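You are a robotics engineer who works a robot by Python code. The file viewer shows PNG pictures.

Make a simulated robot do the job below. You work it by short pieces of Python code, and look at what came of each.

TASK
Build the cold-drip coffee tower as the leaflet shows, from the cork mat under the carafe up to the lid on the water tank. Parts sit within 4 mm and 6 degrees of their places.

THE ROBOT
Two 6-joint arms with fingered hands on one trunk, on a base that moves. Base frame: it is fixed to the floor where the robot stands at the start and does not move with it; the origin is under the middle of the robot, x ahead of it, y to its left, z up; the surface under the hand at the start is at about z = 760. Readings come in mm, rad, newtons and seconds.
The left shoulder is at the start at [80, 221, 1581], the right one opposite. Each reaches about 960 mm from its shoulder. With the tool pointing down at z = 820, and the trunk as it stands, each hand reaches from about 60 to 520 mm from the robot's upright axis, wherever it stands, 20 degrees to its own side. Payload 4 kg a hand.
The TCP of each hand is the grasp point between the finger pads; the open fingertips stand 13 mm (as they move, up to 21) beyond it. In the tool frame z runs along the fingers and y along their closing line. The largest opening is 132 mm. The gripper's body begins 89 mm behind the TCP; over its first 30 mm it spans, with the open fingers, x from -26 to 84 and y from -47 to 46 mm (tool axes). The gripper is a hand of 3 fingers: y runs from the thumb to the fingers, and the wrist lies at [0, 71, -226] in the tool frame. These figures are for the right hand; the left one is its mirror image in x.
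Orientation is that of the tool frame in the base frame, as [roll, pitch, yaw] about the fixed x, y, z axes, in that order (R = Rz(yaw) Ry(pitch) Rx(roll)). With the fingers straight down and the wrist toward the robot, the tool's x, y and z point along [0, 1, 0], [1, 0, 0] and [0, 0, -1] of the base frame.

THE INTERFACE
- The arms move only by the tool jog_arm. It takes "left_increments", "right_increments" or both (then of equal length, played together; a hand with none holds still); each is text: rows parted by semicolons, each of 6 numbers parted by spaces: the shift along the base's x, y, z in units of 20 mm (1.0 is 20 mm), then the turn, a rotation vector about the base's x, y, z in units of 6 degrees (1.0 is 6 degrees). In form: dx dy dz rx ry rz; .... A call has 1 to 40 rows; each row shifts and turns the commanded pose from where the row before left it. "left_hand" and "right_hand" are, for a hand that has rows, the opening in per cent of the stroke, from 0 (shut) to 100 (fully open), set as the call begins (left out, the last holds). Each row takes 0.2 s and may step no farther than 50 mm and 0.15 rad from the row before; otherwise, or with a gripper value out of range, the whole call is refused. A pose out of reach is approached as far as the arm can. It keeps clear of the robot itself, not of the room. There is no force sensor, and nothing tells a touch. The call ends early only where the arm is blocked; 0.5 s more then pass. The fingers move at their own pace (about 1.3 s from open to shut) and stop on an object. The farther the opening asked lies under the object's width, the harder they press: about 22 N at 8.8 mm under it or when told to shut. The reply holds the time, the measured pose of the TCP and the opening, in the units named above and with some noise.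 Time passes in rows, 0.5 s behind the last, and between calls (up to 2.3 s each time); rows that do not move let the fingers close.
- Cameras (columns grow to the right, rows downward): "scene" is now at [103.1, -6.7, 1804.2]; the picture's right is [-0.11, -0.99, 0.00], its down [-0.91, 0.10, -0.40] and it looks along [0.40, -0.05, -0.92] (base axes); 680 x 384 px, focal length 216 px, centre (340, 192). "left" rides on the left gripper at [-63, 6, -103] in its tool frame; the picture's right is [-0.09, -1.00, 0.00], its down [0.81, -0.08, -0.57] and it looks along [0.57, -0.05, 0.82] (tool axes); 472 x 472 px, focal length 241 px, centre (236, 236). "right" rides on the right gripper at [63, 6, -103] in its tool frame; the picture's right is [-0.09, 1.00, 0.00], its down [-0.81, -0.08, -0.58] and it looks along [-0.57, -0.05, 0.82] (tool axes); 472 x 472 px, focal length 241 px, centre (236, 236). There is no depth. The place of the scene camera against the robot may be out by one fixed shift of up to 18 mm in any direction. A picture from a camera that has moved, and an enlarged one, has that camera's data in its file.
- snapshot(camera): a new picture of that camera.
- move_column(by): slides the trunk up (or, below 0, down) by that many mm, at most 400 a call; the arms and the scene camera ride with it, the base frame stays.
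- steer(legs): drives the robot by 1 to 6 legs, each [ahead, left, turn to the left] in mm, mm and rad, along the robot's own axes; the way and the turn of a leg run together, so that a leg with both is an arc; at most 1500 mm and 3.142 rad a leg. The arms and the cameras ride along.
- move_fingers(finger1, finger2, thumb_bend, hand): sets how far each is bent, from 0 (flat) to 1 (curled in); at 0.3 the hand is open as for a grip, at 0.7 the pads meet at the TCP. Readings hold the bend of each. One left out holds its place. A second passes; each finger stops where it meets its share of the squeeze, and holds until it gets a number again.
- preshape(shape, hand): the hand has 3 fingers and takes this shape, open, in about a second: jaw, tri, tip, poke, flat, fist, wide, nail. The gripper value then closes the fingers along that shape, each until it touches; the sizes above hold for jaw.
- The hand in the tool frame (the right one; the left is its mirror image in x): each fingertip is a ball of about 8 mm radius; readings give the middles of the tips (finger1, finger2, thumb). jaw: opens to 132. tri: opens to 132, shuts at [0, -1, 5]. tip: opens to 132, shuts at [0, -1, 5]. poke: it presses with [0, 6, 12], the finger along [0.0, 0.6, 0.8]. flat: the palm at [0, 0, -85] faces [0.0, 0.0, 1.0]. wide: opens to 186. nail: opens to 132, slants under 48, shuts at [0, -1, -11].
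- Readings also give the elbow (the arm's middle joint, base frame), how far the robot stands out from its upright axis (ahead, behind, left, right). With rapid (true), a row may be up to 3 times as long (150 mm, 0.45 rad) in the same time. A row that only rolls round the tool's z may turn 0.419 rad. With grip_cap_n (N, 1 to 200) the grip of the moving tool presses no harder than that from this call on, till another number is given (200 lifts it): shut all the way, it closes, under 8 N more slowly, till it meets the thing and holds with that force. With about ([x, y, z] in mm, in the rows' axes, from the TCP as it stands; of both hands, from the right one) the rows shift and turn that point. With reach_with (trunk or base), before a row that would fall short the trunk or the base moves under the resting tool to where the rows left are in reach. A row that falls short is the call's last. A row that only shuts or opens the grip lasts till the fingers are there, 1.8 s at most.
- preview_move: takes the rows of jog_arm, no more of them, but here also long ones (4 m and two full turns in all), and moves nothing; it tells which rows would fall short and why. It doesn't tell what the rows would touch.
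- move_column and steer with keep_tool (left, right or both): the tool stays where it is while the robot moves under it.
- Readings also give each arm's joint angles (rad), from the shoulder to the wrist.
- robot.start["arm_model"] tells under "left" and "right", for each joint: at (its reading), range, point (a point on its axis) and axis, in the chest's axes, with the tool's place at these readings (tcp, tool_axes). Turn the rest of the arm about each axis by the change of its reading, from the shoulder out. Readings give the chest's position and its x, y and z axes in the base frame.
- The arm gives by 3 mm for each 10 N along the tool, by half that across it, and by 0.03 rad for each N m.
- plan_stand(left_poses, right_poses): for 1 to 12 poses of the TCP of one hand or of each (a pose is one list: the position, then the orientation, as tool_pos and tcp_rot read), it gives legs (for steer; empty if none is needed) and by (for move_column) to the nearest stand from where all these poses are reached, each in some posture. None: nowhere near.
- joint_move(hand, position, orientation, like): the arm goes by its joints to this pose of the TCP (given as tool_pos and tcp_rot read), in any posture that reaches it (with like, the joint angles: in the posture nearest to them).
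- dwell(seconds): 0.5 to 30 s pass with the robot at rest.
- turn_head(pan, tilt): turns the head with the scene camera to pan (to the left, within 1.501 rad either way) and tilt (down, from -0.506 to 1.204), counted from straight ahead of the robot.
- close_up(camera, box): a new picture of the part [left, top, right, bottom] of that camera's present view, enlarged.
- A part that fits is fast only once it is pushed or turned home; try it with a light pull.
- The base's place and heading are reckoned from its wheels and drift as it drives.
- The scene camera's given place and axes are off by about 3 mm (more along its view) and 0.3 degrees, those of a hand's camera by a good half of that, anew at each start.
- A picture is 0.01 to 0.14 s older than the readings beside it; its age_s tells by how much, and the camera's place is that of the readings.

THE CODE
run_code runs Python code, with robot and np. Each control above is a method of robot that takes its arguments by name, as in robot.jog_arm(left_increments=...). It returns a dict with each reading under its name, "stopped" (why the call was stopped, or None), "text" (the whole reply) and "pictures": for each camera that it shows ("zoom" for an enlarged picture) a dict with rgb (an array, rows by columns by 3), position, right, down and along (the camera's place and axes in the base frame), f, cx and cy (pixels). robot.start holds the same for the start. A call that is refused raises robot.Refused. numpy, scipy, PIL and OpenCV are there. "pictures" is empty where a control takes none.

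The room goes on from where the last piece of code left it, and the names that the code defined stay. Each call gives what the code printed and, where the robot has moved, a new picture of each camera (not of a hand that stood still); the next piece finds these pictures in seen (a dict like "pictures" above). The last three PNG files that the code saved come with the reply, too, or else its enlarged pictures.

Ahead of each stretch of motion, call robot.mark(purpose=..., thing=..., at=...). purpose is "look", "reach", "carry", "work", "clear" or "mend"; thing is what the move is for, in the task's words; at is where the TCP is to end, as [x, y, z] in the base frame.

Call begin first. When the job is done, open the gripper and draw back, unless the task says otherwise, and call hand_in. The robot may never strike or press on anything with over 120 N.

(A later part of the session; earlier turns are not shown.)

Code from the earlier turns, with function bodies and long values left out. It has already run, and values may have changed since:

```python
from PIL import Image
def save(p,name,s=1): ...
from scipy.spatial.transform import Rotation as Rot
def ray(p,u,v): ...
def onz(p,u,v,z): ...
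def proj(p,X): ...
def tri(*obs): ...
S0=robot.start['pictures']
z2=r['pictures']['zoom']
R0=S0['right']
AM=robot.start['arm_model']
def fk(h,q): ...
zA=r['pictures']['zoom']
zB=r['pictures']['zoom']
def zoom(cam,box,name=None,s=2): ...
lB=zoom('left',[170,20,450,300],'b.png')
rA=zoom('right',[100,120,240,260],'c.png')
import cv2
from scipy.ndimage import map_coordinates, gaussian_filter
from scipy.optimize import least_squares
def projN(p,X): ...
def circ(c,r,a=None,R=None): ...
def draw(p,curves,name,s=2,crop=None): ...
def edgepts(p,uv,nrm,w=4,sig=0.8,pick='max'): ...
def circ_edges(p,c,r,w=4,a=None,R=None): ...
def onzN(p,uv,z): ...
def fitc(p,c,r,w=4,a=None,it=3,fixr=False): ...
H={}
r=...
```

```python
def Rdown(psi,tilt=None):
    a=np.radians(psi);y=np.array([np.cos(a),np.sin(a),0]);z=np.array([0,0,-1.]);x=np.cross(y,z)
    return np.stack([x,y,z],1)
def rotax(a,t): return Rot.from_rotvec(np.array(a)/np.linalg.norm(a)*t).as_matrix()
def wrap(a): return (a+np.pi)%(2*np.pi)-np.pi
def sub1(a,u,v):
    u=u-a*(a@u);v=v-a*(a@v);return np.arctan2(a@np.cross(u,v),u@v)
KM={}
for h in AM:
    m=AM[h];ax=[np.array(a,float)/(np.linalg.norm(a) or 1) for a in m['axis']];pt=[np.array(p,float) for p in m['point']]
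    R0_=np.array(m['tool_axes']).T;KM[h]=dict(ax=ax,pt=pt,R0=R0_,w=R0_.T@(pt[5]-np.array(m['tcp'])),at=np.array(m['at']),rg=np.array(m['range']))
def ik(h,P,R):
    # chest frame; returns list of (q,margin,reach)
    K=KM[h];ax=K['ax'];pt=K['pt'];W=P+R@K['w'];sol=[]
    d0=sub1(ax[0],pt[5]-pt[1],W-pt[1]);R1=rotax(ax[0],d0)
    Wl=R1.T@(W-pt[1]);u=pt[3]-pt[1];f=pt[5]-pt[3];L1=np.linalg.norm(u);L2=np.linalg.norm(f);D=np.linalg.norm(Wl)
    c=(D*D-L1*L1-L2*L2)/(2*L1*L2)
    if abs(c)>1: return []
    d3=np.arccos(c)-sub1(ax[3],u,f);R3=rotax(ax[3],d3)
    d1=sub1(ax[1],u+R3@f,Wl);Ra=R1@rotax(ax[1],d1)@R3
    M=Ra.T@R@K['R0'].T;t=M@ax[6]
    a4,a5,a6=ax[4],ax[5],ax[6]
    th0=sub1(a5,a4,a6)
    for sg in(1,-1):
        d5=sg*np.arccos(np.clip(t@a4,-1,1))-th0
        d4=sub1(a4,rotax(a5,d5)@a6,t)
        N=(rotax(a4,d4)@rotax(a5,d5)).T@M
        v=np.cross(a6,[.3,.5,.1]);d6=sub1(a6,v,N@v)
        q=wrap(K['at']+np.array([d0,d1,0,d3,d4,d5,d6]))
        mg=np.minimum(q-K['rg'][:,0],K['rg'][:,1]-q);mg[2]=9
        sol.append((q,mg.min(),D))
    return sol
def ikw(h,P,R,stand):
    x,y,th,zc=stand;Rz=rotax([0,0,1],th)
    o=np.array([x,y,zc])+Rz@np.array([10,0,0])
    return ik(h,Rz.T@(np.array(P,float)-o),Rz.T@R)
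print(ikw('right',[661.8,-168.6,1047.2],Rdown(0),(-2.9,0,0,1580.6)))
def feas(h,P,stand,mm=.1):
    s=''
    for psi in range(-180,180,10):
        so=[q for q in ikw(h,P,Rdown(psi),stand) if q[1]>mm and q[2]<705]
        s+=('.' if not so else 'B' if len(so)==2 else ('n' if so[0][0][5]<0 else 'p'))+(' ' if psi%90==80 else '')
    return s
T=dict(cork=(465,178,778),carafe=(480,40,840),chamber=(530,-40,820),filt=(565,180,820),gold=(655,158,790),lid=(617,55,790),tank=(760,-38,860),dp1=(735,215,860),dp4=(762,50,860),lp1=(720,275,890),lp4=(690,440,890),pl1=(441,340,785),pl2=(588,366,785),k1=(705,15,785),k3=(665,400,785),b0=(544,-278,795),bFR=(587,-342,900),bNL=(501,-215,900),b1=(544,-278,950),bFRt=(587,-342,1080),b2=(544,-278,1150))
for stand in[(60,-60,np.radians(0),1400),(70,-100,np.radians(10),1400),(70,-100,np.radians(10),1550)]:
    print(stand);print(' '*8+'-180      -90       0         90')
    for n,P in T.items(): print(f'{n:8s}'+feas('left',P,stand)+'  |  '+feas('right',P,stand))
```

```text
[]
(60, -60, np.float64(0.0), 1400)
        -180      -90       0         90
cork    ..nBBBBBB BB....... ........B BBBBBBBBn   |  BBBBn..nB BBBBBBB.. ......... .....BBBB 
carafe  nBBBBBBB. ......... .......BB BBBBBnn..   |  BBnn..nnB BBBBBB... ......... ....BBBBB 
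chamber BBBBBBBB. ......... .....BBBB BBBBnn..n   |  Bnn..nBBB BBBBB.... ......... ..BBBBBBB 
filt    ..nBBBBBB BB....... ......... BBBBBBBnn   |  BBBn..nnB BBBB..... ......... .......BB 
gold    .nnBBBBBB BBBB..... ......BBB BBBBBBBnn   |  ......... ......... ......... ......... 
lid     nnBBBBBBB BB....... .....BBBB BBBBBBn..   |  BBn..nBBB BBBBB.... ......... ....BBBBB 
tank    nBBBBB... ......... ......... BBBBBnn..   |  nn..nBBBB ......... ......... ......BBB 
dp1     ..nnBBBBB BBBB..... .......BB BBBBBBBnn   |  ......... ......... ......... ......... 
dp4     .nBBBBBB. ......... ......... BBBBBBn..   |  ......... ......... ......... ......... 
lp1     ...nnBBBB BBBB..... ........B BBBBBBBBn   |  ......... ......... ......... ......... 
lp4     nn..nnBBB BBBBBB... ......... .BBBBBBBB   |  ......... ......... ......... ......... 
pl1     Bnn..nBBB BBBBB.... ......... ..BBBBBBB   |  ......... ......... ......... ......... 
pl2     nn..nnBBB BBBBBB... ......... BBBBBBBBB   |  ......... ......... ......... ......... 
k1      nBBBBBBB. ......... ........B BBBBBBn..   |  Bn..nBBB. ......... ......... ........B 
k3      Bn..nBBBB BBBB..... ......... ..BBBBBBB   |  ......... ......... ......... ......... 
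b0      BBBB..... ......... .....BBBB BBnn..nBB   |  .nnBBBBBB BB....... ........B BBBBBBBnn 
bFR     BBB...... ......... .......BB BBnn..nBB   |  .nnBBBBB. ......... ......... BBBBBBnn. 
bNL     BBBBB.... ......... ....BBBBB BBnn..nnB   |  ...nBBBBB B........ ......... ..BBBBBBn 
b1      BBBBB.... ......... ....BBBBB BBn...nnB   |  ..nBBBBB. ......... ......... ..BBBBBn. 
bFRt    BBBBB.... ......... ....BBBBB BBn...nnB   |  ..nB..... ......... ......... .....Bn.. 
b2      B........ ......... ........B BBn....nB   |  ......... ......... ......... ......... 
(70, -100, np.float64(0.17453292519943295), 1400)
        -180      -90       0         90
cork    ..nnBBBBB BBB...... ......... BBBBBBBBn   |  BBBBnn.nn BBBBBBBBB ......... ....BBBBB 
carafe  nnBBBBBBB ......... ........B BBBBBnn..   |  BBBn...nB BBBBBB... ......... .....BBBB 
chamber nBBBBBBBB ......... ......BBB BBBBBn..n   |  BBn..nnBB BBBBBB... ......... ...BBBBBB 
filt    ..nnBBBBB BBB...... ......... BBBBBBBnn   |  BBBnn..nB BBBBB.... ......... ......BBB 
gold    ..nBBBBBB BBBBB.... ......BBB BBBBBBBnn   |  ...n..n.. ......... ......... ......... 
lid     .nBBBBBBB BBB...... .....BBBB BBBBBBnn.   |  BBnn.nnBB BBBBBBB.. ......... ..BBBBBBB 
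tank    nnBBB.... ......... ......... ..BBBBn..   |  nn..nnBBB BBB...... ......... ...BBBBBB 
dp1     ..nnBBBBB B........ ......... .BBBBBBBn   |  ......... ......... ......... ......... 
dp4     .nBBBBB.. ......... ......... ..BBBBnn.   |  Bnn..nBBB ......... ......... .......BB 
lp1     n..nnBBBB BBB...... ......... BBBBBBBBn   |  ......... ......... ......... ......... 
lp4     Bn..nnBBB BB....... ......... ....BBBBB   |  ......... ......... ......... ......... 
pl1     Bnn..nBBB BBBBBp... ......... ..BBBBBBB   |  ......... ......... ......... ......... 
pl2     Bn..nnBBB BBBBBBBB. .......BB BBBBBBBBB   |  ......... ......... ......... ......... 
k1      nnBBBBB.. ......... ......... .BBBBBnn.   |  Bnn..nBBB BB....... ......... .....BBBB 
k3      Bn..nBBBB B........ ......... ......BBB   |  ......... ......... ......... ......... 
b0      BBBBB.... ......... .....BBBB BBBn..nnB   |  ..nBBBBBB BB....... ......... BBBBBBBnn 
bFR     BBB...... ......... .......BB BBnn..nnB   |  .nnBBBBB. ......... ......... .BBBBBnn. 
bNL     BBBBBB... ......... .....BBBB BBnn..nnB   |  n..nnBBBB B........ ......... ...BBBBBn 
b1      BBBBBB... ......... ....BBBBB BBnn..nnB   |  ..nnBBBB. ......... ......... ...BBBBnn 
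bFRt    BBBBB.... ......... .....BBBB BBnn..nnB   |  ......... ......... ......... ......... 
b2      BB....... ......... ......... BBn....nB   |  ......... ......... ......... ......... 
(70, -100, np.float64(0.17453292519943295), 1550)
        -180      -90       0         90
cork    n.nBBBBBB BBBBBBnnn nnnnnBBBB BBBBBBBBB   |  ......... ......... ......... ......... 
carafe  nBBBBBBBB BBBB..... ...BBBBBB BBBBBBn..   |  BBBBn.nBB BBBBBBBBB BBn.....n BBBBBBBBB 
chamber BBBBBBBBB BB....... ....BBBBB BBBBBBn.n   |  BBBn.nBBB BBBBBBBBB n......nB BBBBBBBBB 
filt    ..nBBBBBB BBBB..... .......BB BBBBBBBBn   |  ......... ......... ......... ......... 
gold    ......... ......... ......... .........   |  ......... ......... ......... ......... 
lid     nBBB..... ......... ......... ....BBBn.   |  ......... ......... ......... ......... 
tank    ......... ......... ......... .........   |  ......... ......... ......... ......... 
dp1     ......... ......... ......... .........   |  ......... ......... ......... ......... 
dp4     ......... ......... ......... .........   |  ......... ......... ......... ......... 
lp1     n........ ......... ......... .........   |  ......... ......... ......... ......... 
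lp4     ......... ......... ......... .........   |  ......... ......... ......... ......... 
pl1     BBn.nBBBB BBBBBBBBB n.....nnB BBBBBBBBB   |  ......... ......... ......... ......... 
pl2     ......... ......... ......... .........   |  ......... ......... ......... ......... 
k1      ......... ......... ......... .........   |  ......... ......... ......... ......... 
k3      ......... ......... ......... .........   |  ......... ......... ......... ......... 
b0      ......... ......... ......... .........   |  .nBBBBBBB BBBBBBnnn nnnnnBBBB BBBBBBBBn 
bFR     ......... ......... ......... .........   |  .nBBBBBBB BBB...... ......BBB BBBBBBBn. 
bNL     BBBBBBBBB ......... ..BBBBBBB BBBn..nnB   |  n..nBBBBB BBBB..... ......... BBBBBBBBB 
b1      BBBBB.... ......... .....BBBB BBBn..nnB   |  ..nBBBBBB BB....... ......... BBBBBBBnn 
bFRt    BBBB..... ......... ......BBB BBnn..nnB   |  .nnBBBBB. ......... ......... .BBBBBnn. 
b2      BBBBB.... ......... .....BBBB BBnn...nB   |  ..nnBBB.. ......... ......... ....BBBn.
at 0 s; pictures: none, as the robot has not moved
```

```python
def natural(h,P,R,stand):
    so=[s for s in ikw(h,P,R,stand) if s[0][5]<0]
    return so[0] if so else None
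def score(P,psis,stand):
    best=(-9,None)
    for psi in psis:
        s=natural('left',P,Rdown(psi),stand)
        if s is None: continue
        q=s[0];az=np.degrees(q[0]+stand[2]);rel=(psi-az+180)%360-180
        if rel<0: continue
        m=min(s[1],(715-s[2])/100)
        if m>best[0]: best=(m,psi)
    return best
free=range(40,200,10)
ops={k:(v,free) for k,v in T.items()}
ops['pl1']=((441,340,790),[100]);ops['pl2']=((588,366,790),[100]);ops['pl1u']=((460,300,930),[100,110,120]);ops['pm']=((544,-278,930),[90]);ops['pt']=((544,-278,1090),[90]);ops['lp4u']=((690,440,930),free);ops['b3']=((544,-278,1190),free)
res=[]
for x in(20,40,60,80):
  for y in(-120,-90,-60,-30,0):
    for zc in(1350,1400,1450,1500):
        st=(x,y,0,zc);sc={k:score(P,ps,st) for k,(P,ps) in ops.items()}
        o=sorted(sc.items(),key=lambda t:t[1][0])
        res.append((o[0][1][0],o[1][1][0],st,[(k,round(v[0],2),v[1]) for k,v in o[:5]]))
res.sort(key=lambda t:-t[0]-t[1])
for r_ in res[:14]: print(r_[2],r_[3])
```

```text
(80, -60, 0, 1500) [('b0', np.float64(0.14), 120), ('bFR', np.float64(0.16), 120), ('tank', np.float64(0.19), 150), ('pl1u', np.float64(0.19), 120), ('k1', np.float64(0.21), 150)]
(80, -30, 0, 1450) [('pl1u', np.float64(0.13), 120), ('pl1', np.float64(0.16), 100), ('bFR', np.float64(0.21), 110), ('b3', np.float64(0.25), 100), ('b0', np.float64(0.27), 110)]
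(40, -60, 0, 1450) [('pl1u', np.float64(0.13), 120), ('tank', np.float64(0.15), 150), ('pl1', np.float64(0.17), 100), ('bFR', np.float64(0.2), 120), ('b3', np.float64(0.25), 100)]
(60, -30, 0, 1450) [('bFR', np.float64(0.13), 120), ('pl1u', np.float64(0.15), 120), ('pl1', np.float64(0.18), 100), ('b0', np.float64(0.2), 120), ('tank', np.float64(0.21), 140)]
(60, -60, 0, 1450) [('pl1u', np.float64(0.11), 120), ('pl1', np.float64(0.15), 100), ('b3', np.float64(0.23), 100), ('tank', np.float64(0.28), 140), ('bFR', np.float64(0.29), 110)]
(40, -90, 0, 1450) [('pl1u', np.float64(0.09), 120), ('pl1', np.float64(0.15), 100), ('pl2', np.float64(0.17), 100), ('b3', np.float64(0.2), 100), ('k3', np.float64(0.21), 190)]
(80, -90, 0, 1500) [('pl2', np.float64(0.09), 100), ('k3', np.float64(0.13), 190), ('pl1u', np.float64(0.15), 120), ('pl1', np.float64(0.23), 100), ('k1', np.float64(0.25), 150)]
(80, -60, 0, 1450) [('pl1u', np.float64(0.08), 120), ('pl1', np.float64(0.12), 100), ('b3', np.float64(0.21), 100), ('b2', np.float64(0.29), 100), ('pl2', np.float64(0.31), 100)]
(60, 0, 0, 1400) [('pl1u', np.float64(0.09), 120), ('bFR', np.float64(0.1), 110), ('pl1', np.float64(0.11), 100), ('b3', np.float64(0.24), 100), ('pl2', np.float64(0.25), 100)]
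(60, -90, 0, 1450) [('pl1u', np.float64(0.07), 120), ('pl1', np.float64(0.12), 100), ('b3', np.float64(0.18), 100), ('b2', np.float64(0.26), 100), ('pl2', np.float64(0.3), 100)]
(20, -30, 0, 1400) [('pl1u', np.float64(0.08), 120), ('bFR', np.float64(0.1), 120), ('pl1', np.float64(0.11), 100), ('tank', np.float64(0.15), 150), ('b0', np.float64(0.24), 120)]
(80, 0, 0, 1400) [('pl1u', np.float64(0.07), 120), ('pl1', np.float64(0.09), 100), ('b3', np.float64(0.21), 100), ('pl2', np.float64(0.22), 100), ('bFR', np.float64(0.22), 110)]
(40, -30, 0, 1400) [('pl1u', np.float64(0.06), 120), ('pl1', np.float64(0.09), 100), ('bFR', np.float64(0.19), 110), ('b3', np.float64(0.22), 100), ('pl2', np.float64(0.26), 100)]
(80, 0, 0, 1450) [('bFR', np.float64(0.03), 120), ('b0', np.float64(0.11), 120), ('pl1u', np.float64(0.19), 120), ('pl1', np.float64(0.2), 100), ('b3', np.float64(0.28), 90)]
at 0 s; pictures: none, as the robot has not moved
```

```python
ST=(60,-60,0,1450)
best=[]
for az in range(10,70,10):
  for cz in(1000,1050,1100):
    for dist in(320,360):
      for roll in(-20,0,20):
        a=np.radians(az);C=np.array([544-dist*np.cos(a),-278-dist*np.sin(a),cz]);d=np.array([544,-278,950])-C;d/=np.linalg.norm(d)
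        up=np.array([0,0,1.])-d*d[2];up/=np.linalg.norm(up);up=rotax(d,np.radians(roll))@up
        al=np.array([-.57,-.05,.82]);al/=np.linalg.norm(al);dn=np.array([-.81,-.08,-.58]);dn-=al*(al@dn);dn/=np.linalg.norm(dn)
        R=np.stack([d,-up,np.cross(d,-up)],1)@np.stack([al,dn,np.cross(al,dn)],1).T
        P=C-R@np.array([63,6,-103])
        for s in ikw('right',P,R,ST):
            if s[1]>.1: best.append((s[1],az,cz,dist,roll,P,s[0],s[2],R))
best.sort(key=lambda t:-t[0])
for b in best[:25]: print(round(b[0],2),b[1:5],b[5],b[6],round(b[7]))
# extra views from the first stand
zD=zoom('scene',[230,140,343,204]);rB=zoom('right',[40,0,240,130],'a.png');rC=zoom('right',[330,40,472,200],'b.png')
```

```text
at 0 s; pictures: a.png, b.png
```

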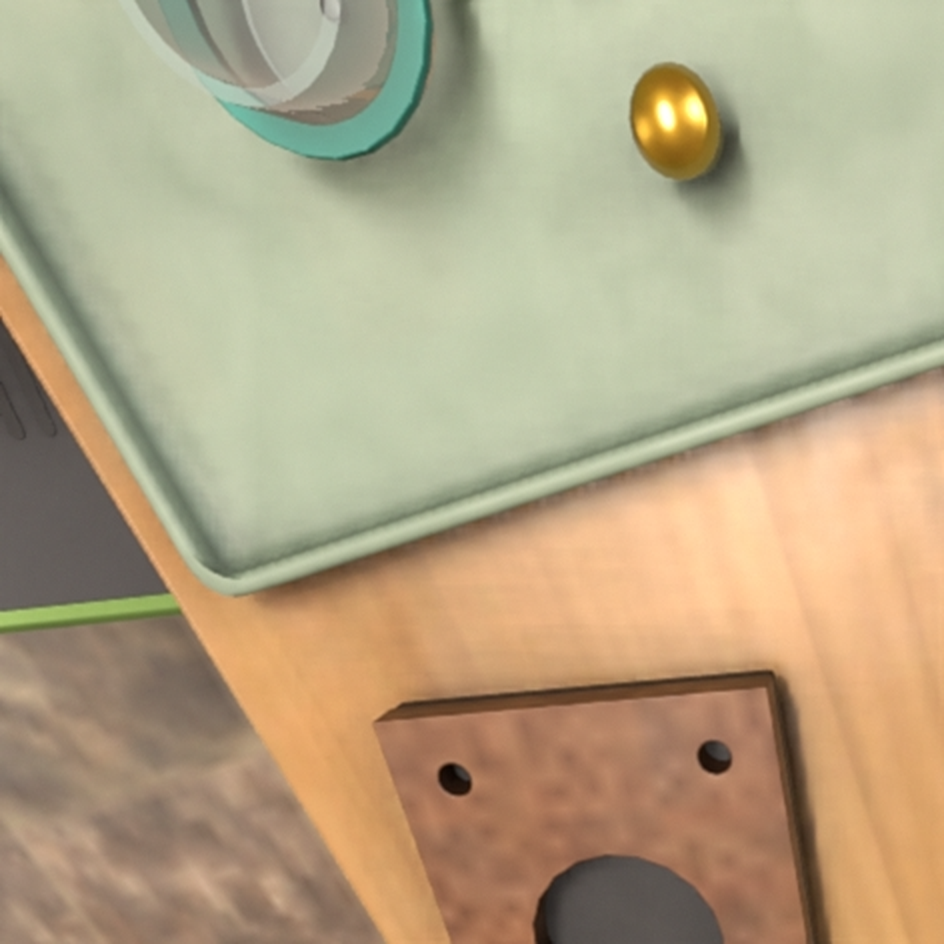

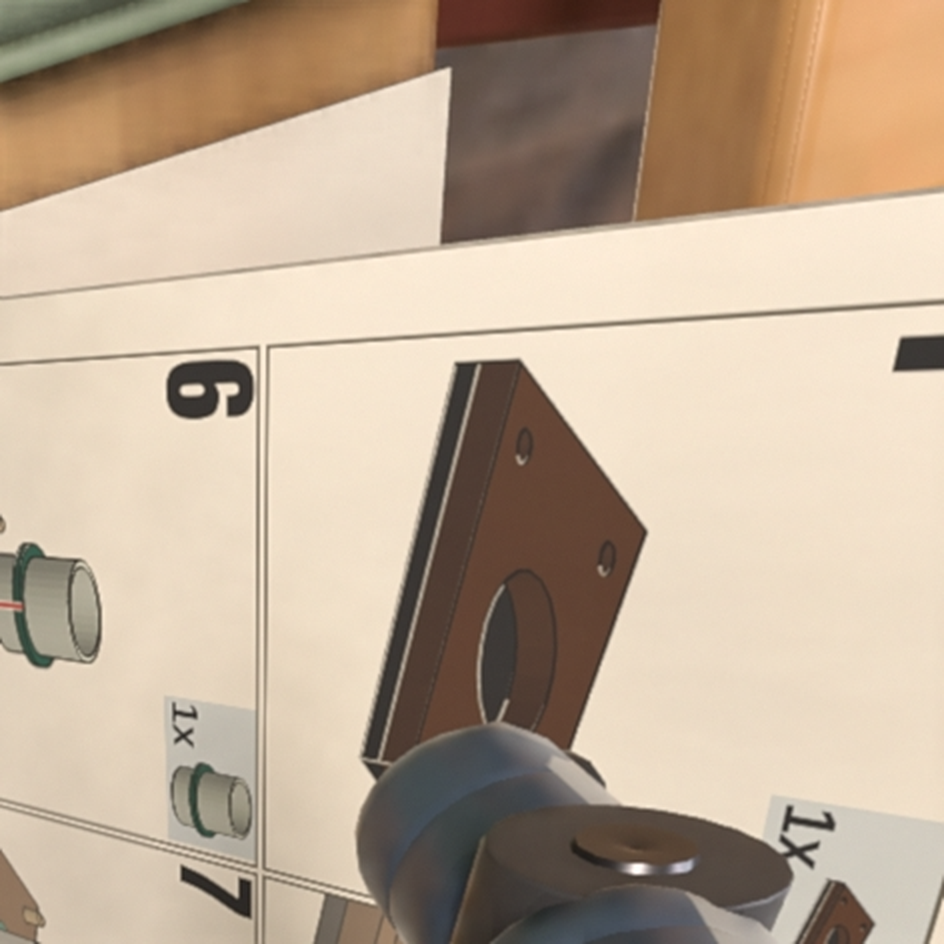

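```python
best=[]
al=np.array([-.57,-.05,.82]);al/=np.linalg.norm(al);dn=np.array([-.81,-.08,-.58]);dn-=al*(al@dn);dn/=np.linalg.norm(dn)
for az in range(10,130,15):
  for cz in(1000,1080,1160):
    for dist in(280,330):
      for roll in range(-180,180,30):
        a=np.radians(az);C=np.array([544-dist*np.cos(a),-278-dist*np.sin(a),cz]);d=np.array([544,-278,950])-C;d/=np.linalg.norm(d)
        up=np.array([0,0,1.])-d*d[2];up/=np.linalg.norm(up);up=rotax(d,np.radians(roll))@up
        R=np.stack([d,-up,np.cross(d,-up)],1)@np.stack([al,dn,np.cross(al,dn)],1).T
        P=C-R@np.array([63,6,-103])
        for s in ikw('right',P,R,ST):
            if s[1]>.1 and s[0][5]<0: best.append((s[1],az,cz,dist,roll,P,s[0],s[2],R))
best.sort(key=lambda t:-t[0])
for b in best[:40]: print(round(b[0],2),b[1:5],b[5],b[6],round(b[7]))
```

```text
0.62 (70, 1000, 280, 150) [ 492.26 -431.8   973.05] [ 1.01 -0.16  0.    1.85  1.41 -1.39  2.3 ] 493
0.59 (55, 1000, 280, 120) [ 456.45 -414.14  975.78] [ 1.16 -0.4   0.    1.84  1.84 -1.42  1.63] 494
0.58 (55, 1000, 330, 150) [ 425.92 -453.58  976.16] [ 1.26 -0.33  0.    1.99  1.44 -1.38  2.29] 456
0.52 (55, 1000, 280, 150) [ 454.22 -413.17  973.05] [ 1.08 -0.41  0.    2.05  1.4  -1.2   2.28] 439
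0.5 (70, 1000, 330, 150) [ 475.39 -478.16  976.16] [ 1.12 -0.07  0.    1.76  1.45 -1.5   2.3 ] 517
0.5 (40, 1000, 280, 120) [ 424.19 -386.84  975.78] [ 1.2  -0.65  0.    1.98  1.92 -1.25  1.44] 459
0.48 (70, 1080, 330, 150) [ 472.55 -485.96 1030.34] [ 1.08 -0.07  0.    2.02  1.27 -1.53  2.41] 446
0.46 (85, 1000, 280, 150) [ 533.83 -439.95  973.05] [ 0.91  0.07  0.    1.61  1.44 -1.55  2.26] 553
0.46 (55, 1080, 330, 120) [ 423.69 -460.91 1032.92] [ 1.32 -0.35  0.    2.08  1.66 -1.55  1.82] 429
0.45 (70, 1080, 280, 120) [ 491.21 -441.64 1026.41] [ 1.06 -0.18  0.    1.95  1.62 -1.55  1.83] 466
0.45 (70, 1080, 280, 150) [ 488.57 -441.92 1023.89] [ 0.95 -0.16  0.    2.12  1.18 -1.42  2.42] 419
0.44 (70, 1000, 280, 120) [ 494.66 -432.16  975.78] [ 1.07 -0.16  0.    1.65  1.81 -1.57  1.72] 543
0.44 (85, 1080, 280, 150) [ 532.89 -450.68 1023.89] [ 0.87  0.06  0.    1.89  1.25 -1.57  2.35] 483
0.43 (55, 1000, 330, 120) [ 428.11 -454.6   978.9 ] [ 1.34 -0.33  0.    1.78  1.83 -1.58  1.7 ] 510
0.41 (55, 1080, 280, 120) [ 450.66 -422.4  1026.41] [ 1.15 -0.44  0.    2.15  1.59 -1.38  1.76] 409
0.41 (40, 1000, 330, 150) [ 384.5  -417.03  976.16] [ 1.41 -0.61  0.    2.16  1.46 -1.25  2.19] 407
0.41 (25, 1000, 280, 90) [ 400.97 -352.46  979.31] [ 1.08 -0.74  0.    1.78  2.3  -1.46  0.62] 511
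0.38 (85, 1000, 330, 150) [ 529.53 -489.1   976.16] [ 0.99  0.17  0.    1.47  1.46 -1.62  2.24] 584
0.38 (40, 1080, 280, 90) [ 418.06 -392.87 1029.66] [ 1.31 -0.61  0.    2.07  1.87 -1.62  1.12] 434
0.38 (70, 1160, 280, 120) [ 486.61 -454.29 1085.15] [ 1.04 -0.13  0.    2.18  1.46 -1.59  1.97] 399
0.38 (40, 1000, 280, 150) [ 422.29 -385.33  973.05] [ 1.08 -0.67  0.    2.18  1.44 -0.92  2.19] 399
0.36 (85, 1080, 330, 150) [ 528.81 -497.36 1030.34] [ 0.96  0.16  0.    1.75  1.32 -1.64  2.34] 518
0.36 (70, 1080, 330, 120) [ 475.13 -485.82 1032.92] [ 1.17 -0.09  0.    1.85  1.68 -1.65  1.87] 493
0.35 (85, 1160, 280, 150) [ 531.67 -464.59 1082.93] [ 0.83  0.11  0.    2.09  1.11 -1.65  2.43] 427
0.34 (70, 1160, 330, 150) [ 468.63 -496.73 1090.29] [ 1.05 -0.01  0.    2.22  1.13 -1.62  2.53] 387
0.34 (40, 1000, 330, 120) [ 386.35 -418.59  978.9 ] [ 1.53 -0.59  0.    1.94  1.84 -1.54  1.58] 467
0.34 (70, 1000, 330, 120) [ 477.77 -478.58  978.9 ] [ 1.18 -0.07  0.    1.55  1.82 -1.67  1.76] 566
0.34 (40, 1000, 280, -150) [ 417.69 -379.99  972.52] [ 0.93 -0.34  0.    2.2   0.59 -1.47 -2.67] 395
0.33 (70, 1160, 330, 120) [ 471.37 -496.14 1092.63] [ 1.16 -0.04  0.    2.08  1.57 -1.68  2.  ] 430
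0.32 (40, 1000, 280, 90) [ 425.11 -386.95  979.31] [ 1.24 -0.53  0.    1.71  2.11 -1.68  0.96] 529
0.32 (100, 1000, 280, 150) [ 576.09 -437.07  973.05] [ 0.8   0.29  0.    1.32  1.44 -1.69  2.18] 614
0.32 (100, 1000, 280, -180) [ 572.73 -437.87  971.86] [ 0.71  0.35  0.    1.37  1.06 -1.69  2.63] 603
0.32 (10, 1000, 280, 150) [ 384.93 -310.09  973.05] [-0.92 -0.83  0.    2.24 -1.43 -1.59 -0.82] 383
0.31 (40, 1080, 330, 120) [ 380.45 -423.54 1032.92] [ 1.51 -0.65  0.    2.25  1.66 -1.48  1.69] 378
0.31 (55, 1080, 330, 150) [ 421.16 -460.38 1030.34] [ 1.2  -0.33  0.    2.26  1.22 -1.39  2.42] 377
0.31 (25, 1000, 280, -120) [ 394.81 -341.14  974.86] [ 0.98 -0.39  0.    2.19  0.54 -1.7  -2.17] 397
0.3 (100, 1080, 280, 150) [ 577.96 -447.68 1023.89] [ 0.77  0.26  0.    1.63  1.3  -1.7   2.25] 548
0.3 (85, 1080, 280, 120) [ 535.36 -449.73 1026.41] [ 0.95  0.05  0.    1.71  1.65 -1.7   1.83] 529
0.3 (85, 1160, 330, 150) [ 527.81 -508.78 1090.29] [ 0.93  0.21  0.    1.96  1.21 -1.71  2.43] 464
0.3 (115, 1000, 330, -150) [ 630.67 -471.1   975.63] [ 0.55  0.97  0.    0.33  0.66 -1.63  2.57] 720
at 0 s; pictures: none, as the robot has not moved
```

```python
LAST=dict(robot.start)
def Rof(rpy): return Rot.from_euler('xyz',rpy).as_matrix()
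def pose(h,r=None):
    r=r or LAST;return np.array(r[h+'_tool_pos'],float),Rof(r[h+'_tcp_rot'])
CMD={h:pose(h) for h in('left','right')}
def chest(r=None):
    r=r or LAST;return np.array(r['chest position'],float),np.array(r['chest axes'],float).T
def fkw(h,q):
    o,Rc=chest();P,R,pts=fk(h,q);return o+Rc@P,Rc@R,[o+Rc@p for p in pts]
def ikn(h,P,R):
    o,Rc=chest();so=[s for s in ik(h,Rc.T@(np.array(P,float)-o),Rc.T@R) if s[0][5]<0];return so[0] if so else None
def rows_of(start,poses):
    P,R=start;out=[]
    for P2,R2 in poses:
        d=(P2-P)/20;rv=np.degrees(Rot.from_matrix(R2@R.T).as_rotvec())/6
        out.append(' '.join(f'{v:.5f}' for v in np.r_[d,rv]));P,R=P2,R2
    return '; '.join(out)
def ease(n):
    t=np.arange(1,n+1)/n;k=min(.3,3/n)
    tt=np.linspace(0,1,2001);v=np.minimum(1,np.minimum(tt,1-tt)/k);s=np.cumsum(v);s/=s[-1]
    return np.interp(t,tt,s)
def jpath(h,P,R,q1,n):
    q0=np.array(LAST[h+'_joint angles']);P0,R0_=CMD[h];Pa,Ra,_=fkw(h,q0);Pb,Rb,_=fkw(h,q1);out=[]
    for s in ease(n):
        p,r,_=fkw(h,q0+(q1-q0)*s)
        ra=Rot.from_matrix(R0_@Ra.T).as_rotvec();rb=Rot.from_matrix(R@Rb.T).as_rotvec()
        out.append((p+(1-s)*(P0-Pa)+s*(P-Pb),Rot.from_rotvec((1-s)*ra+s*rb).as_matrix()@r))
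    return out
def steps(start,poses):
    a=[start]+list(poses)
    return max(np.linalg.norm(a[i+1][0]-a[i][0]) for i in range(len(poses))),max(Rot.from_matrix(a[i+1][1]@a[i][1].T).magnitude() for i in range(len(poses)))
def report(r,hs=('left',)):
    for h in hs:
        P,R=pose(h,r);print(h,'t',r['time'],'pos',P,'err',P-CMD[h][0],'rot err deg',np.degrees(Rot.from_matrix(R@CMD[h][1].T).as_rotvec()),'w',r[h+'_width'],'chest z',r['chest position'][2],'stopped',r['stopped'])
def play(left=None,right=None,**kw):
    global LAST
    if left is not None: kw['left_increments']=rows_of(CMD['left'],left)
    if right is not None: kw['right_increments']=rows_of(CMD['right'],right)
    r=robot.jog_arm(**kw);LAST=r
    if left is not None: CMD['left']=left[-1]
    if right is not None: CMD['right']=right[-1]
    report(r,[h for h,v in(('left',left),('right',right)) if v is not None])
    if r['stopped']: print(r['text'])
    return r
a=np.radians(65);C=np.array([544-360*np.cos(a),-278-360*np.sin(a),1010]);d=np.array([544,-278,950])-C;d/=np.linalg.norm(d)
up=np.array([0,0,1.])-d*d[2];up/=np.linalg.norm(up);up=rotax(d,np.radians(150))@up
RP=np.stack([d,-up,np.cross(d,-up)],1)@np.stack([al,dn,np.cross(al,dn)],1).T;PP=C-RP@np.array([63,6,-103])
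sh=np.array([-60,60,130.])
sr=ikn('right',PP+sh,RP);sl=ikn('left',np.array([465,178,890])+sh,Rdown(120));print(PP,RP,sr,sl)
pr=jpath('right',PP+sh,RP,sr[0],26);pl=jpath('left',np.array([465,178,890])+sh,Rdown(120),sl[0],26)
print(steps(CMD['right'],pr),steps(CMD['left'],pl))
for (P,R),(P2,R2) in list(zip(pr,pl))[::2]:
    print(P,P+R@[0,82,13],P+R@[0,-84,13],'|',P2,R2[:,2])
print(robot.preview_move(left_increments=rows_of(CMD['left'],pl),right_increments=rows_of(CMD['right'],pr))['text'])
```

```text
[ 445.37 -498.94  984.41] [[ 0.16 -0.81  0.57]
 [-0.81  0.22  0.54]
 [-0.56 -0.55 -0.62]] (array([ 1.22, -0.1 ,  0.  ,  1.82,  1.44, -1.51,  2.32]), np.float64(0.492313644055816), np.float64(501.7472199763891)) (array([ 0.27, -0.21,  0.  ,  2.01,  0.67, -1.58,  1.91]), np.float64(0.4235024359402264), np.float64(449.23958134718106))
(np.float64(28.828934822587932), 0.15392847190730272) (np.float64(19.602294187990303), 0.09718391174804233)
[ 662.42 -173.19 1045.22] [ 744.47 -175.06 1032.64] [ 578.51 -171.31 1031.79] | [599.75 324.12 969.6 ] [ 0.01  0.   -1.  ]
[ 664.7  -209.69 1030.58] [ 745.19 -227.79 1021.24] [ 583.4  -191.35 1013.86] | [600.64 327.32 961.16] [ 0.06  0.05 -1.  ]
[ 659.3  -263.33 1012.11] [ 731.04 -304.63 1005.75] [ 587.91 -221.61  992.4 ] | [598.24 331.46 951.93] [ 0.12  0.11 -0.99]
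[ 643.98 -313.39  997.66] [ 700.08 -374.31  991.71] [ 588.95 -251.81  977.55] | [591.29 334.32 946.29] [ 0.16  0.17 -0.97]
[ 620.28 -357.38  987.34] [ 655.52 -432.11  979.13] [ 586.5  -281.44  969.54] | [579.94 335.35 943.8 ] [ 0.18  0.22 -0.96]
[ 590.39 -393.46  981.54] [ 601.9  -474.66  968.56] [ 580.67 -310.02  968.6 ] | [564.57 334.   944.09] [ 0.18  0.26 -0.95]
[ 556.87 -420.63  980.87] [ 544.46 -500.33  961.16] [ 571.6  -337.13  974.89] | [545.71 329.77 946.93] [ 0.17  0.29 -0.94]
[ 522.22 -438.84  986.13] [ 488.33 -509.41  958.47] [ 559.46 -362.47  988.59] | [524.05 322.25 952.26] [ 0.14  0.29 -0.95]
[ 488.56 -448.85  998.17] [ 437.82 -503.92  962.31] [ 544.34 -385.77 1009.75] | [500.32 311.17 960.21] [ 0.11  0.27 -0.96]
[ 457.28 -452.06 1017.81] [ 395.77 -487.15  974.46] [ 526.25 -406.8  1038.33] | [475.29 296.39 971.09] [ 0.07  0.23 -0.97]
[ 428.96 -450.12 1045.63] [ 363.3  -462.98  996.47] [ 505.1  -425.3  1074.13] | [449.65 277.99 985.33] [ 0.04  0.16 -0.99]
[ 403.31 -444.62 1081.91] [ 339.75 -435.24 1029.32] [ 480.75 -440.86 1116.75] | [ 423.95  256.21 1003.51] [ 0.01  0.08 -1.  ]
[ 387.31 -439.61 1110.61] [ 328.05 -416.39 1057.31] [ 462.75 -449.34 1148.55] | [ 407.07  240.08 1018.05] [ 0.    0.01 -1.  ]
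every row is in reach
left fingertips at the last pose, as now bent (base frame): [[375.0, 308.0, 1017.0], [355.0, 296.0, 1017.0], [439.0, 173.0, 1018.0]]
right fingertips at the last pose, as now bent (base frame): [[326.0, -431.0, 1065.0], [322.0, -411.0, 1078.0], [444.0, -454.0, 1154.0]]
at 0 s; pictures: scene
```

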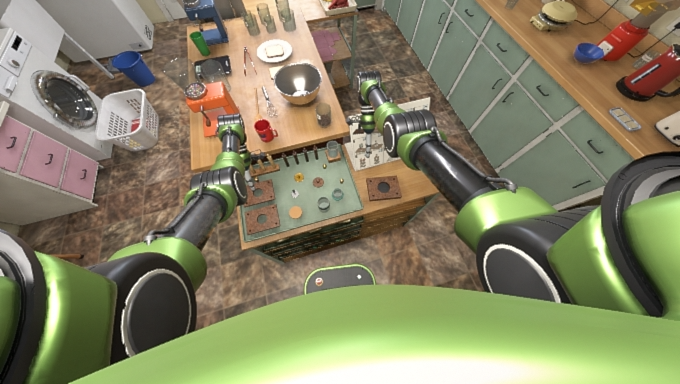

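```python
n=28
pr=jpath('right',PP+sh,RP,sr[0],n);pl=jpath('left',np.array([465,178,890])+sh,Rdown(120),sl[0],n)
P0=CMD['left'][0];P1=pl[-1][0]
pl=[(np.array([P[0],P[1],max(P[2],P0[2]-2+0*s)]),R) for (P,R),s in zip(pl,ease(n))]
print([round(ikn('left',P,R)[1],2) if ikn('left',P,R) else None for P,R in pl],steps(CMD['right'],pr))
t=robot.preview_move(left_increments=rows_of(CMD['left'],pl),right_increments=rows_of(CMD['right'],pr))['text'];print(t)
if 'every row is in reach' in t:
    robot.mark(purpose='reach',thing='cork mat',at=[465,178,890])
    r=play(left=pl,right=pr,left_hand=70)
    r=robot.steer(legs=[[63,-59,0.004]]);LAST=r;print(r['text'])
    r=robot.move_column(by=-130);LAST=r;print(r['text'])
```

```text
[np.float64(0.04), np.float64(0.03), np.float64(0.02), np.float64(0.01), np.float64(0.01), np.float64(0.02), np.float64(0.03), np.float64(0.04), np.float64(0.05), np.float64(0.07), np.float64(0.09), np.float64(0.11), np.float64(0.13), np.float64(0.15), np.float64(0.18), np.float64(0.2), np.float64(0.23), np.float64(0.25), np.float64(0.28), np.float64(0.31), np.float64(0.33), np.float64(0.35), np.float64(0.36), np.float64(0.38), np.float64(0.4), np.float64(0.41), np.float64(0.42), np.float64(0.42)] (np.float64(26.607660641473743), 0.1416001551169083)
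every row is in reach
left fingertips at the last pose, as now bent (base frame): [[375.0, 308.0, 1017.0], [355.0, 296.0, 1017.0], [440.0, 173.0, 1018.0]]
right fingertips at the last pose, as now bent (base frame): [[326.0, -431.0, 1065.0], [323.0, -411.0, 1078.0], [444.0, -454.0, 1154.0]]
left t 6.9 pos [ 401.7  239.  1021.7] err [-3.3  1.   1.7] rot err deg [ 0.16  0.36 -0.06] w 94.3 chest z 1581.1 stopped None
right t 6.9 pos [ 380.4 -439.9 1115.2] err [-4.97 -0.96  0.79] rot err deg [-0.09  0.3  -0.13] w 132.0 chest z 1581.1 stopped None
time: 8.8
left_tool_pos: [464.6, 181.8, 1021.5]
left_tcp_rot: [3.14, -0.004, -2.616]
left_width: 94.3
left_shape: jaw
left_bend: [0.42, 0.42, 0.41]
left_fingertips: [[-12.3, 54.2, 5.8], [11.8, 54.8, 6.5], [0.5, -55.1, 5.4]]
left_joint angles: [0.272, -0.222, 0.0, 2.023, 0.67, -1.593, 1.911]
left_elbow: [98.8, 148.2, 1205.8]
right_tool_pos: [444.3, -497.8, 1115.0]
right_tcp_rot: [-2.42, 0.589, -1.379]
right_width: 132.0
right_shape: jaw
right_bend: [0.3, 0.3, 0.3]
right_fingertips: [[12.3, 74.3, 5.0], [-11.5, 74.2, 5.3], [0.0, -75.2, 4.2]]
right_joint angles: [1.236, -0.101, 0.0, 1.82, 1.438, -1.531, 2.32]
right_elbow: [144.3, -282.1, 1206.4]
trunk travel left (down, up): [-834.0, 6.0]
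robot x, y, heading: [66.3, -57.6, 0.003]
stands out: [479.0, 290.0, 363.0, 599.0]
chest position: [65.5, -58.7, 1582.3]
chest axes: [[1.0, 0.0018, -0.0001], [-0.0018, 1.0, -0.0003], [0.0001, 0.0003, 1.0]]
head pan, tilt: [-0.113, 1.154]
time: 11.0
left_tool_pos: [466.2, 179.9, 891.3]
left_tcp_rot: [3.138, -0.004, -2.616]
left_width: 94.3
left_shape: jaw
left_bend: [0.42, 0.42, 0.41]
left_fingertips: [[-12.3, 54.2, 5.8], [11.8, 54.8, 6.5], [0.5, -55.1, 5.4]]
left_joint angles: [0.271, -0.222, 0.0, 2.019, 0.67, -1.592, 1.911]
left_elbow: [101.9, 148.3, 1077.8]
right_tool_pos: [446.0, -497.4, 984.6]
right_tcp_rot: [-2.42, 0.589, -1.379]
right_width: 132.0
right_shape: jaw
right_bend: [0.3, 0.3, 0.3]
right_fingertips: [[12.3, 74.3, 5.0], [-11.5, 74.2, 5.3], [0.0, -75.2, 4.2]]
right_joint angles: [1.232, -0.101, 0.0, 1.819, 1.438, -1.527, 2.318]
right_elbow: [144.7, -283.2, 1077.2]
trunk travel left (down, up): [-704.0, 136.0]
robot x, y, heading: [66.2, -57.5, 0.003]
stands out: [480.0, 290.0, 362.0, 599.0]
chest position: [66.0, -59.9, 1451.5]
chest axes: [[1.0, 0.0018, -0.001], [-0.0018, 1.0, 0.0004], [0.001, -0.0004, 1.0]]
head pan, tilt: [-0.113, 1.154]
at 11 s; pictures: scene, right, left
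```

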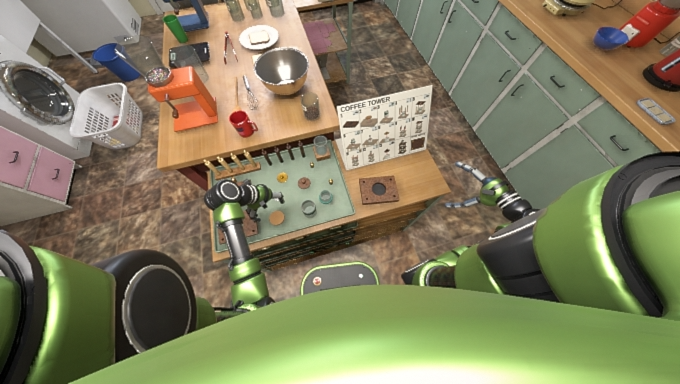

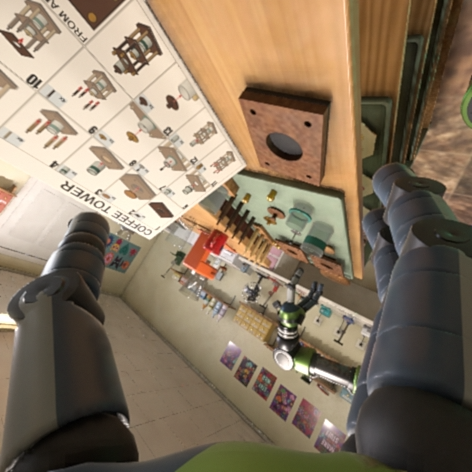

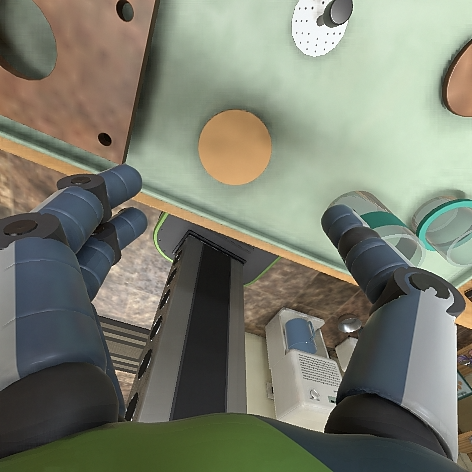

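```python
for h in CMD: CMD[h]=pose(h)
def upright(p,name,s=2):
    zz=np.array([0,0,1.]);ang=np.degrees(np.arctan2(zz@p['right'],-(zz@p['down'])))
    im=Image.fromarray(p['rgb']).resize((int(p['rgb'].shape[1]*s),int(p['rgb'].shape[0]*s)),Image.BICUBIC).rotate(ang,Image.BICUBIC,expand=True);im.save(name)
sL=zoom('scene',[325,82,445,172],'a.png',2.4)
rL1=zoom('right',[60,70,250,260]);upright(rL1,'b.png',2.2)
rL2=zoom('right',[0,0,200,200]);upright(rL2,'c.png',2.2)
```

```text
at 11 s; pictures: a.png, b.png, c.png
```

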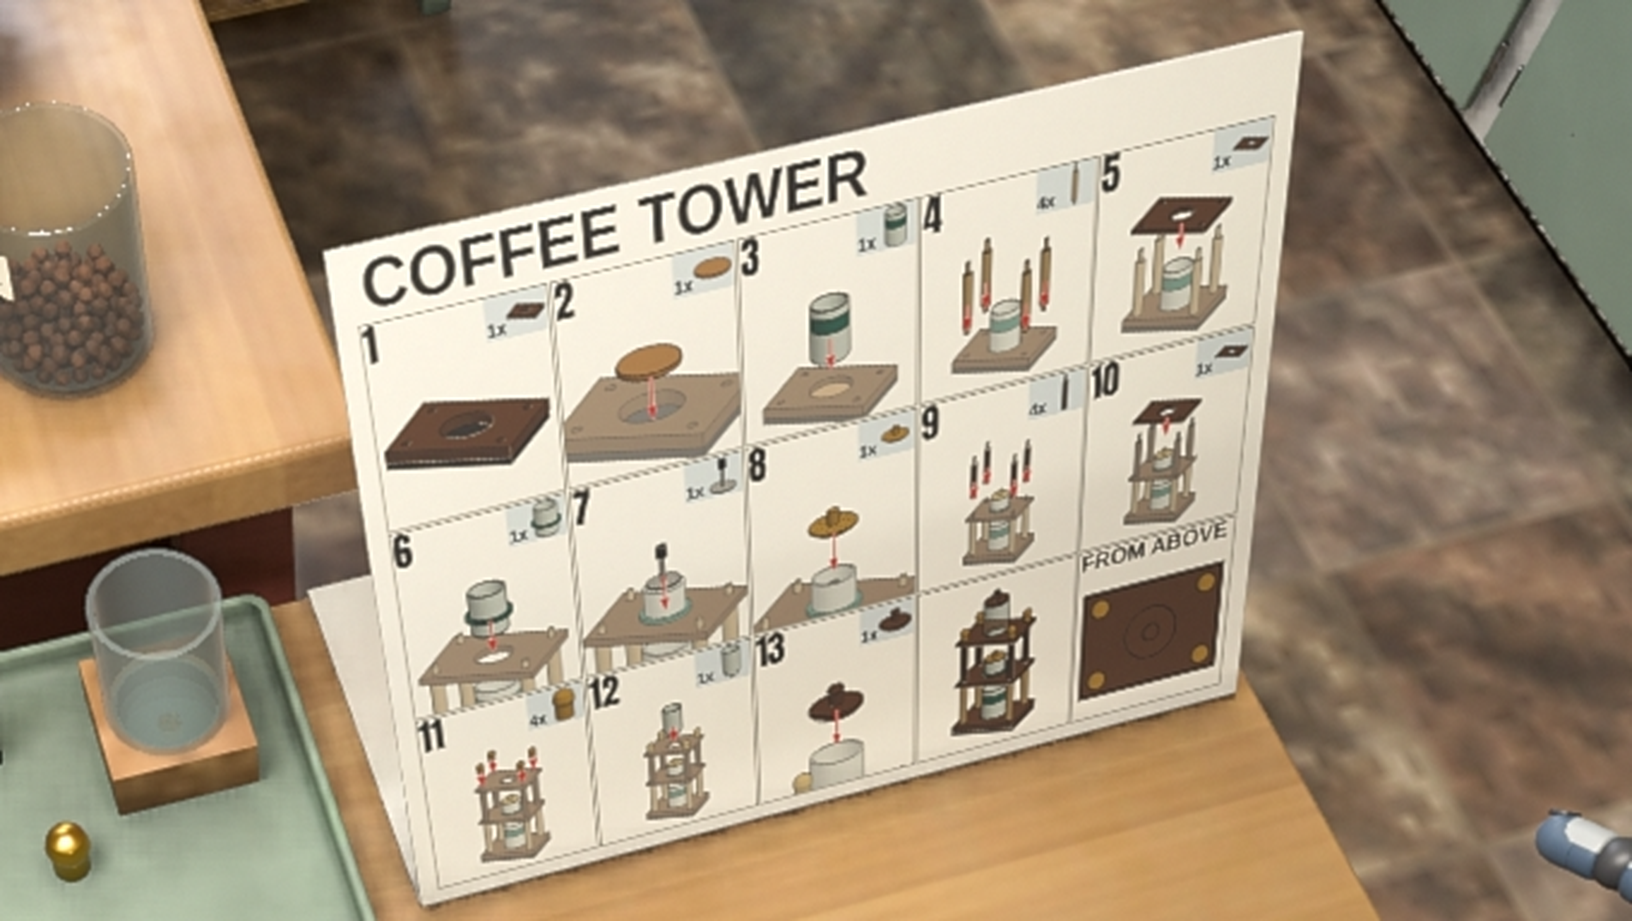

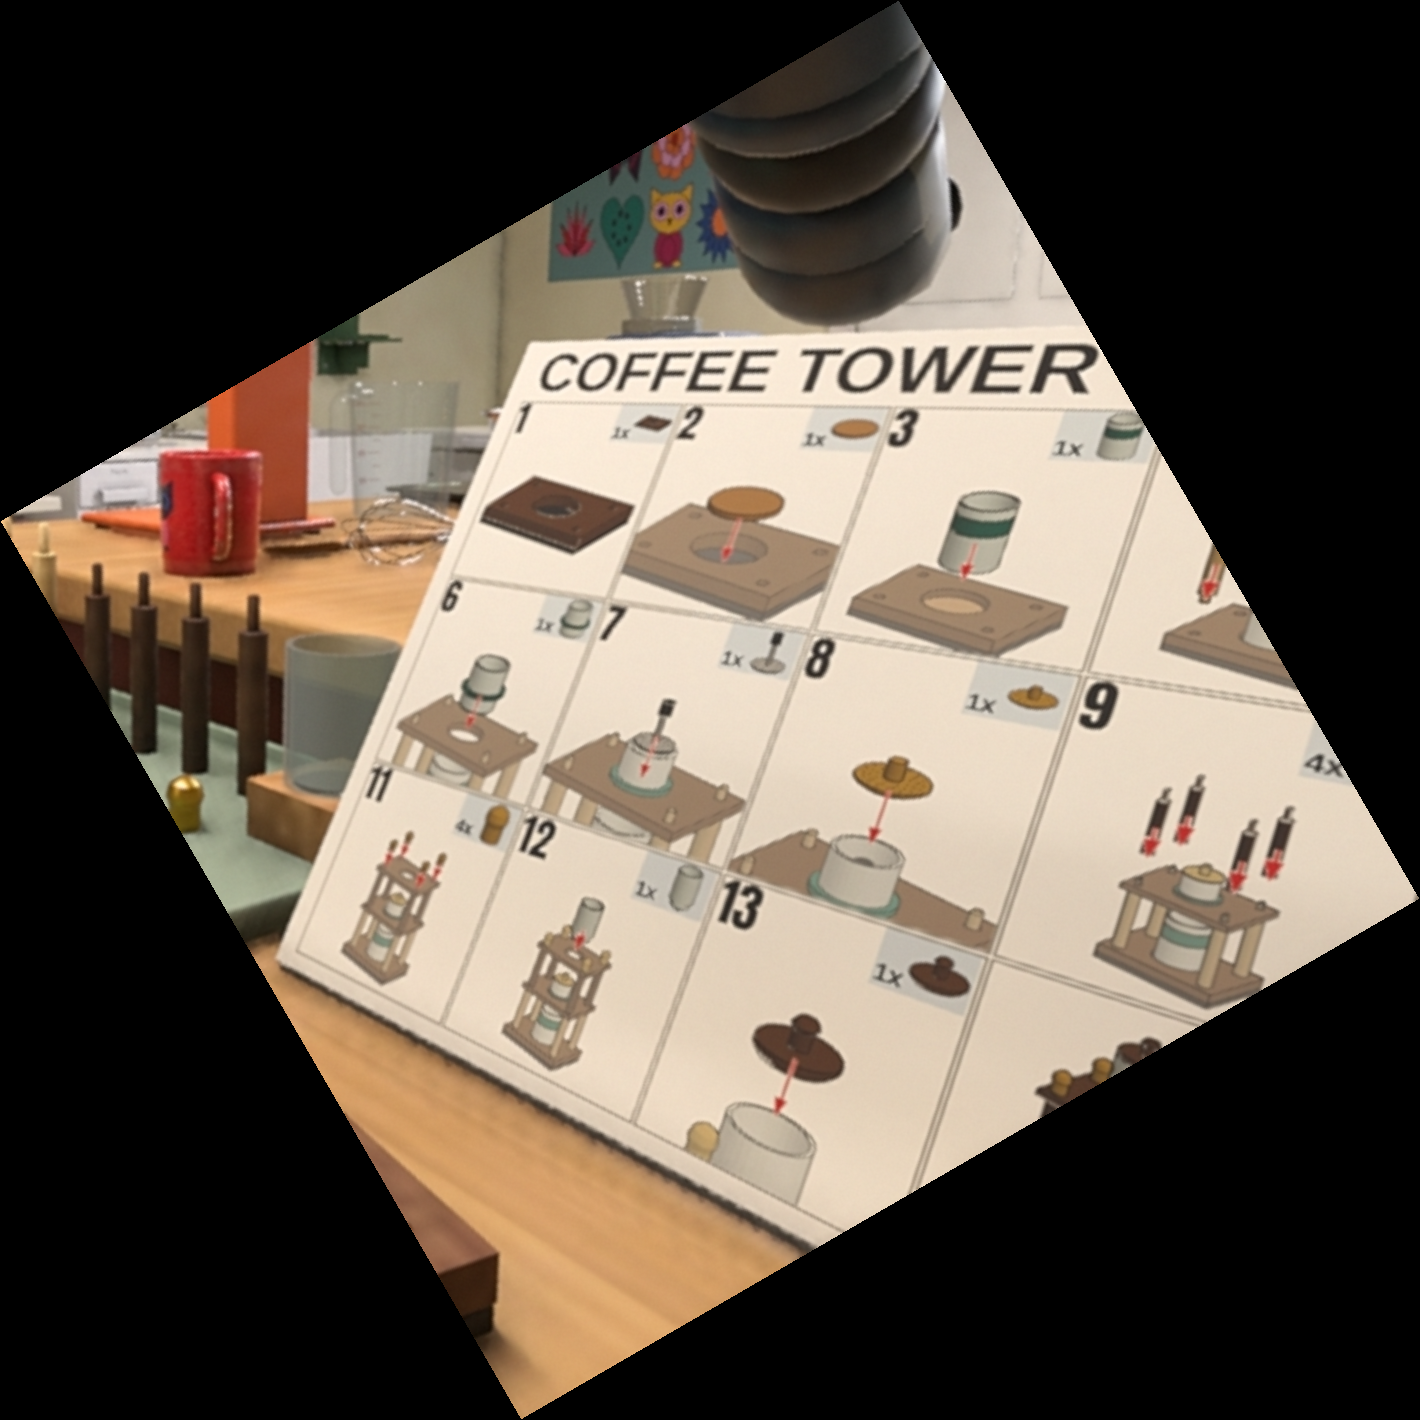

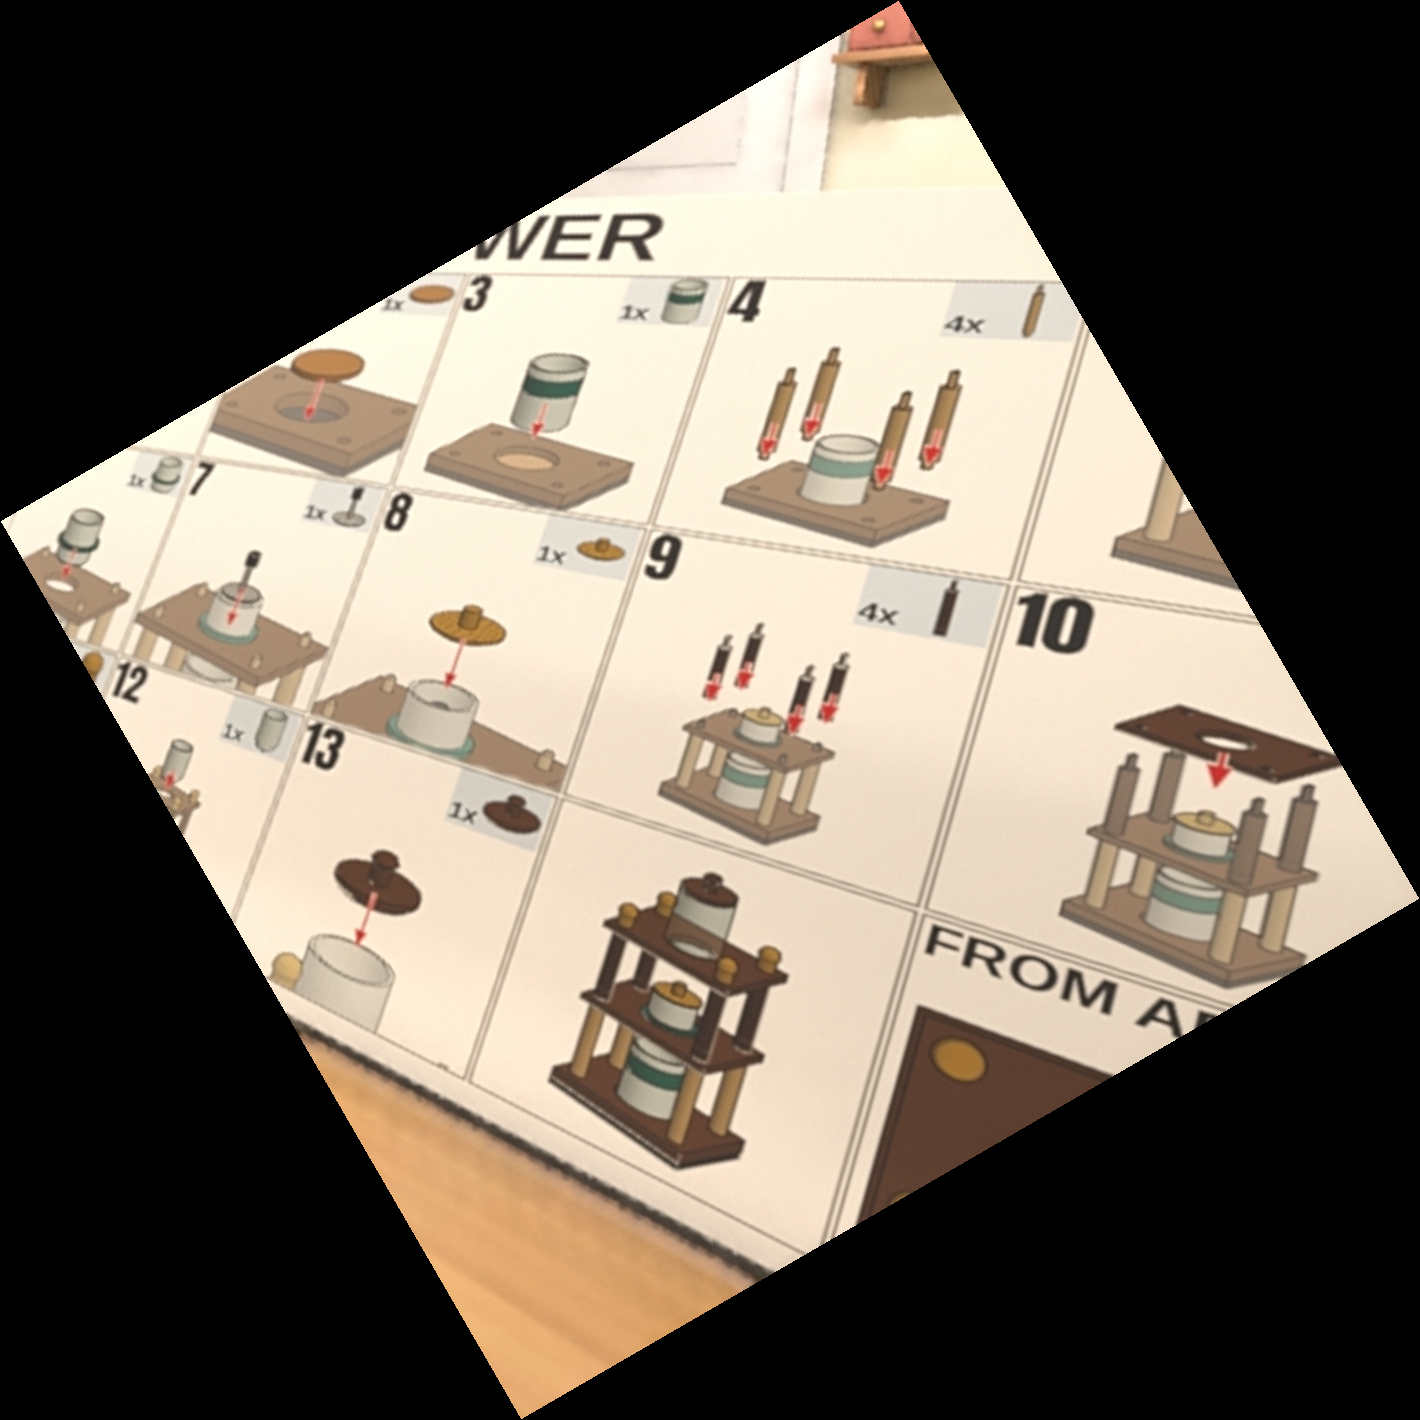

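```python
rT=zoom('right',[260,190,360,290]);upright(rT,'a.png',2.2)
rBs=zoom('right',[225,70,345,190],'b.png',2)
lC=zoom('left',[175,90,295,210],'c.png',2)
for k in(rT,rBs,lC): print(k['position'],k['along']*100,k['f'])
```

```text
[ 392.7 -603.2 1010.3] [ 41.89  89.3  -16.45] 1138.7
[ 392.7 -603.2 1010.3] [ 41.89  89.3  -16.45] 948.9
[517.9 215.8 994.5] [-47.32 -33.17 -81.61] 948.9
at 11 s; pictures: a.png, b.png, c.png
```

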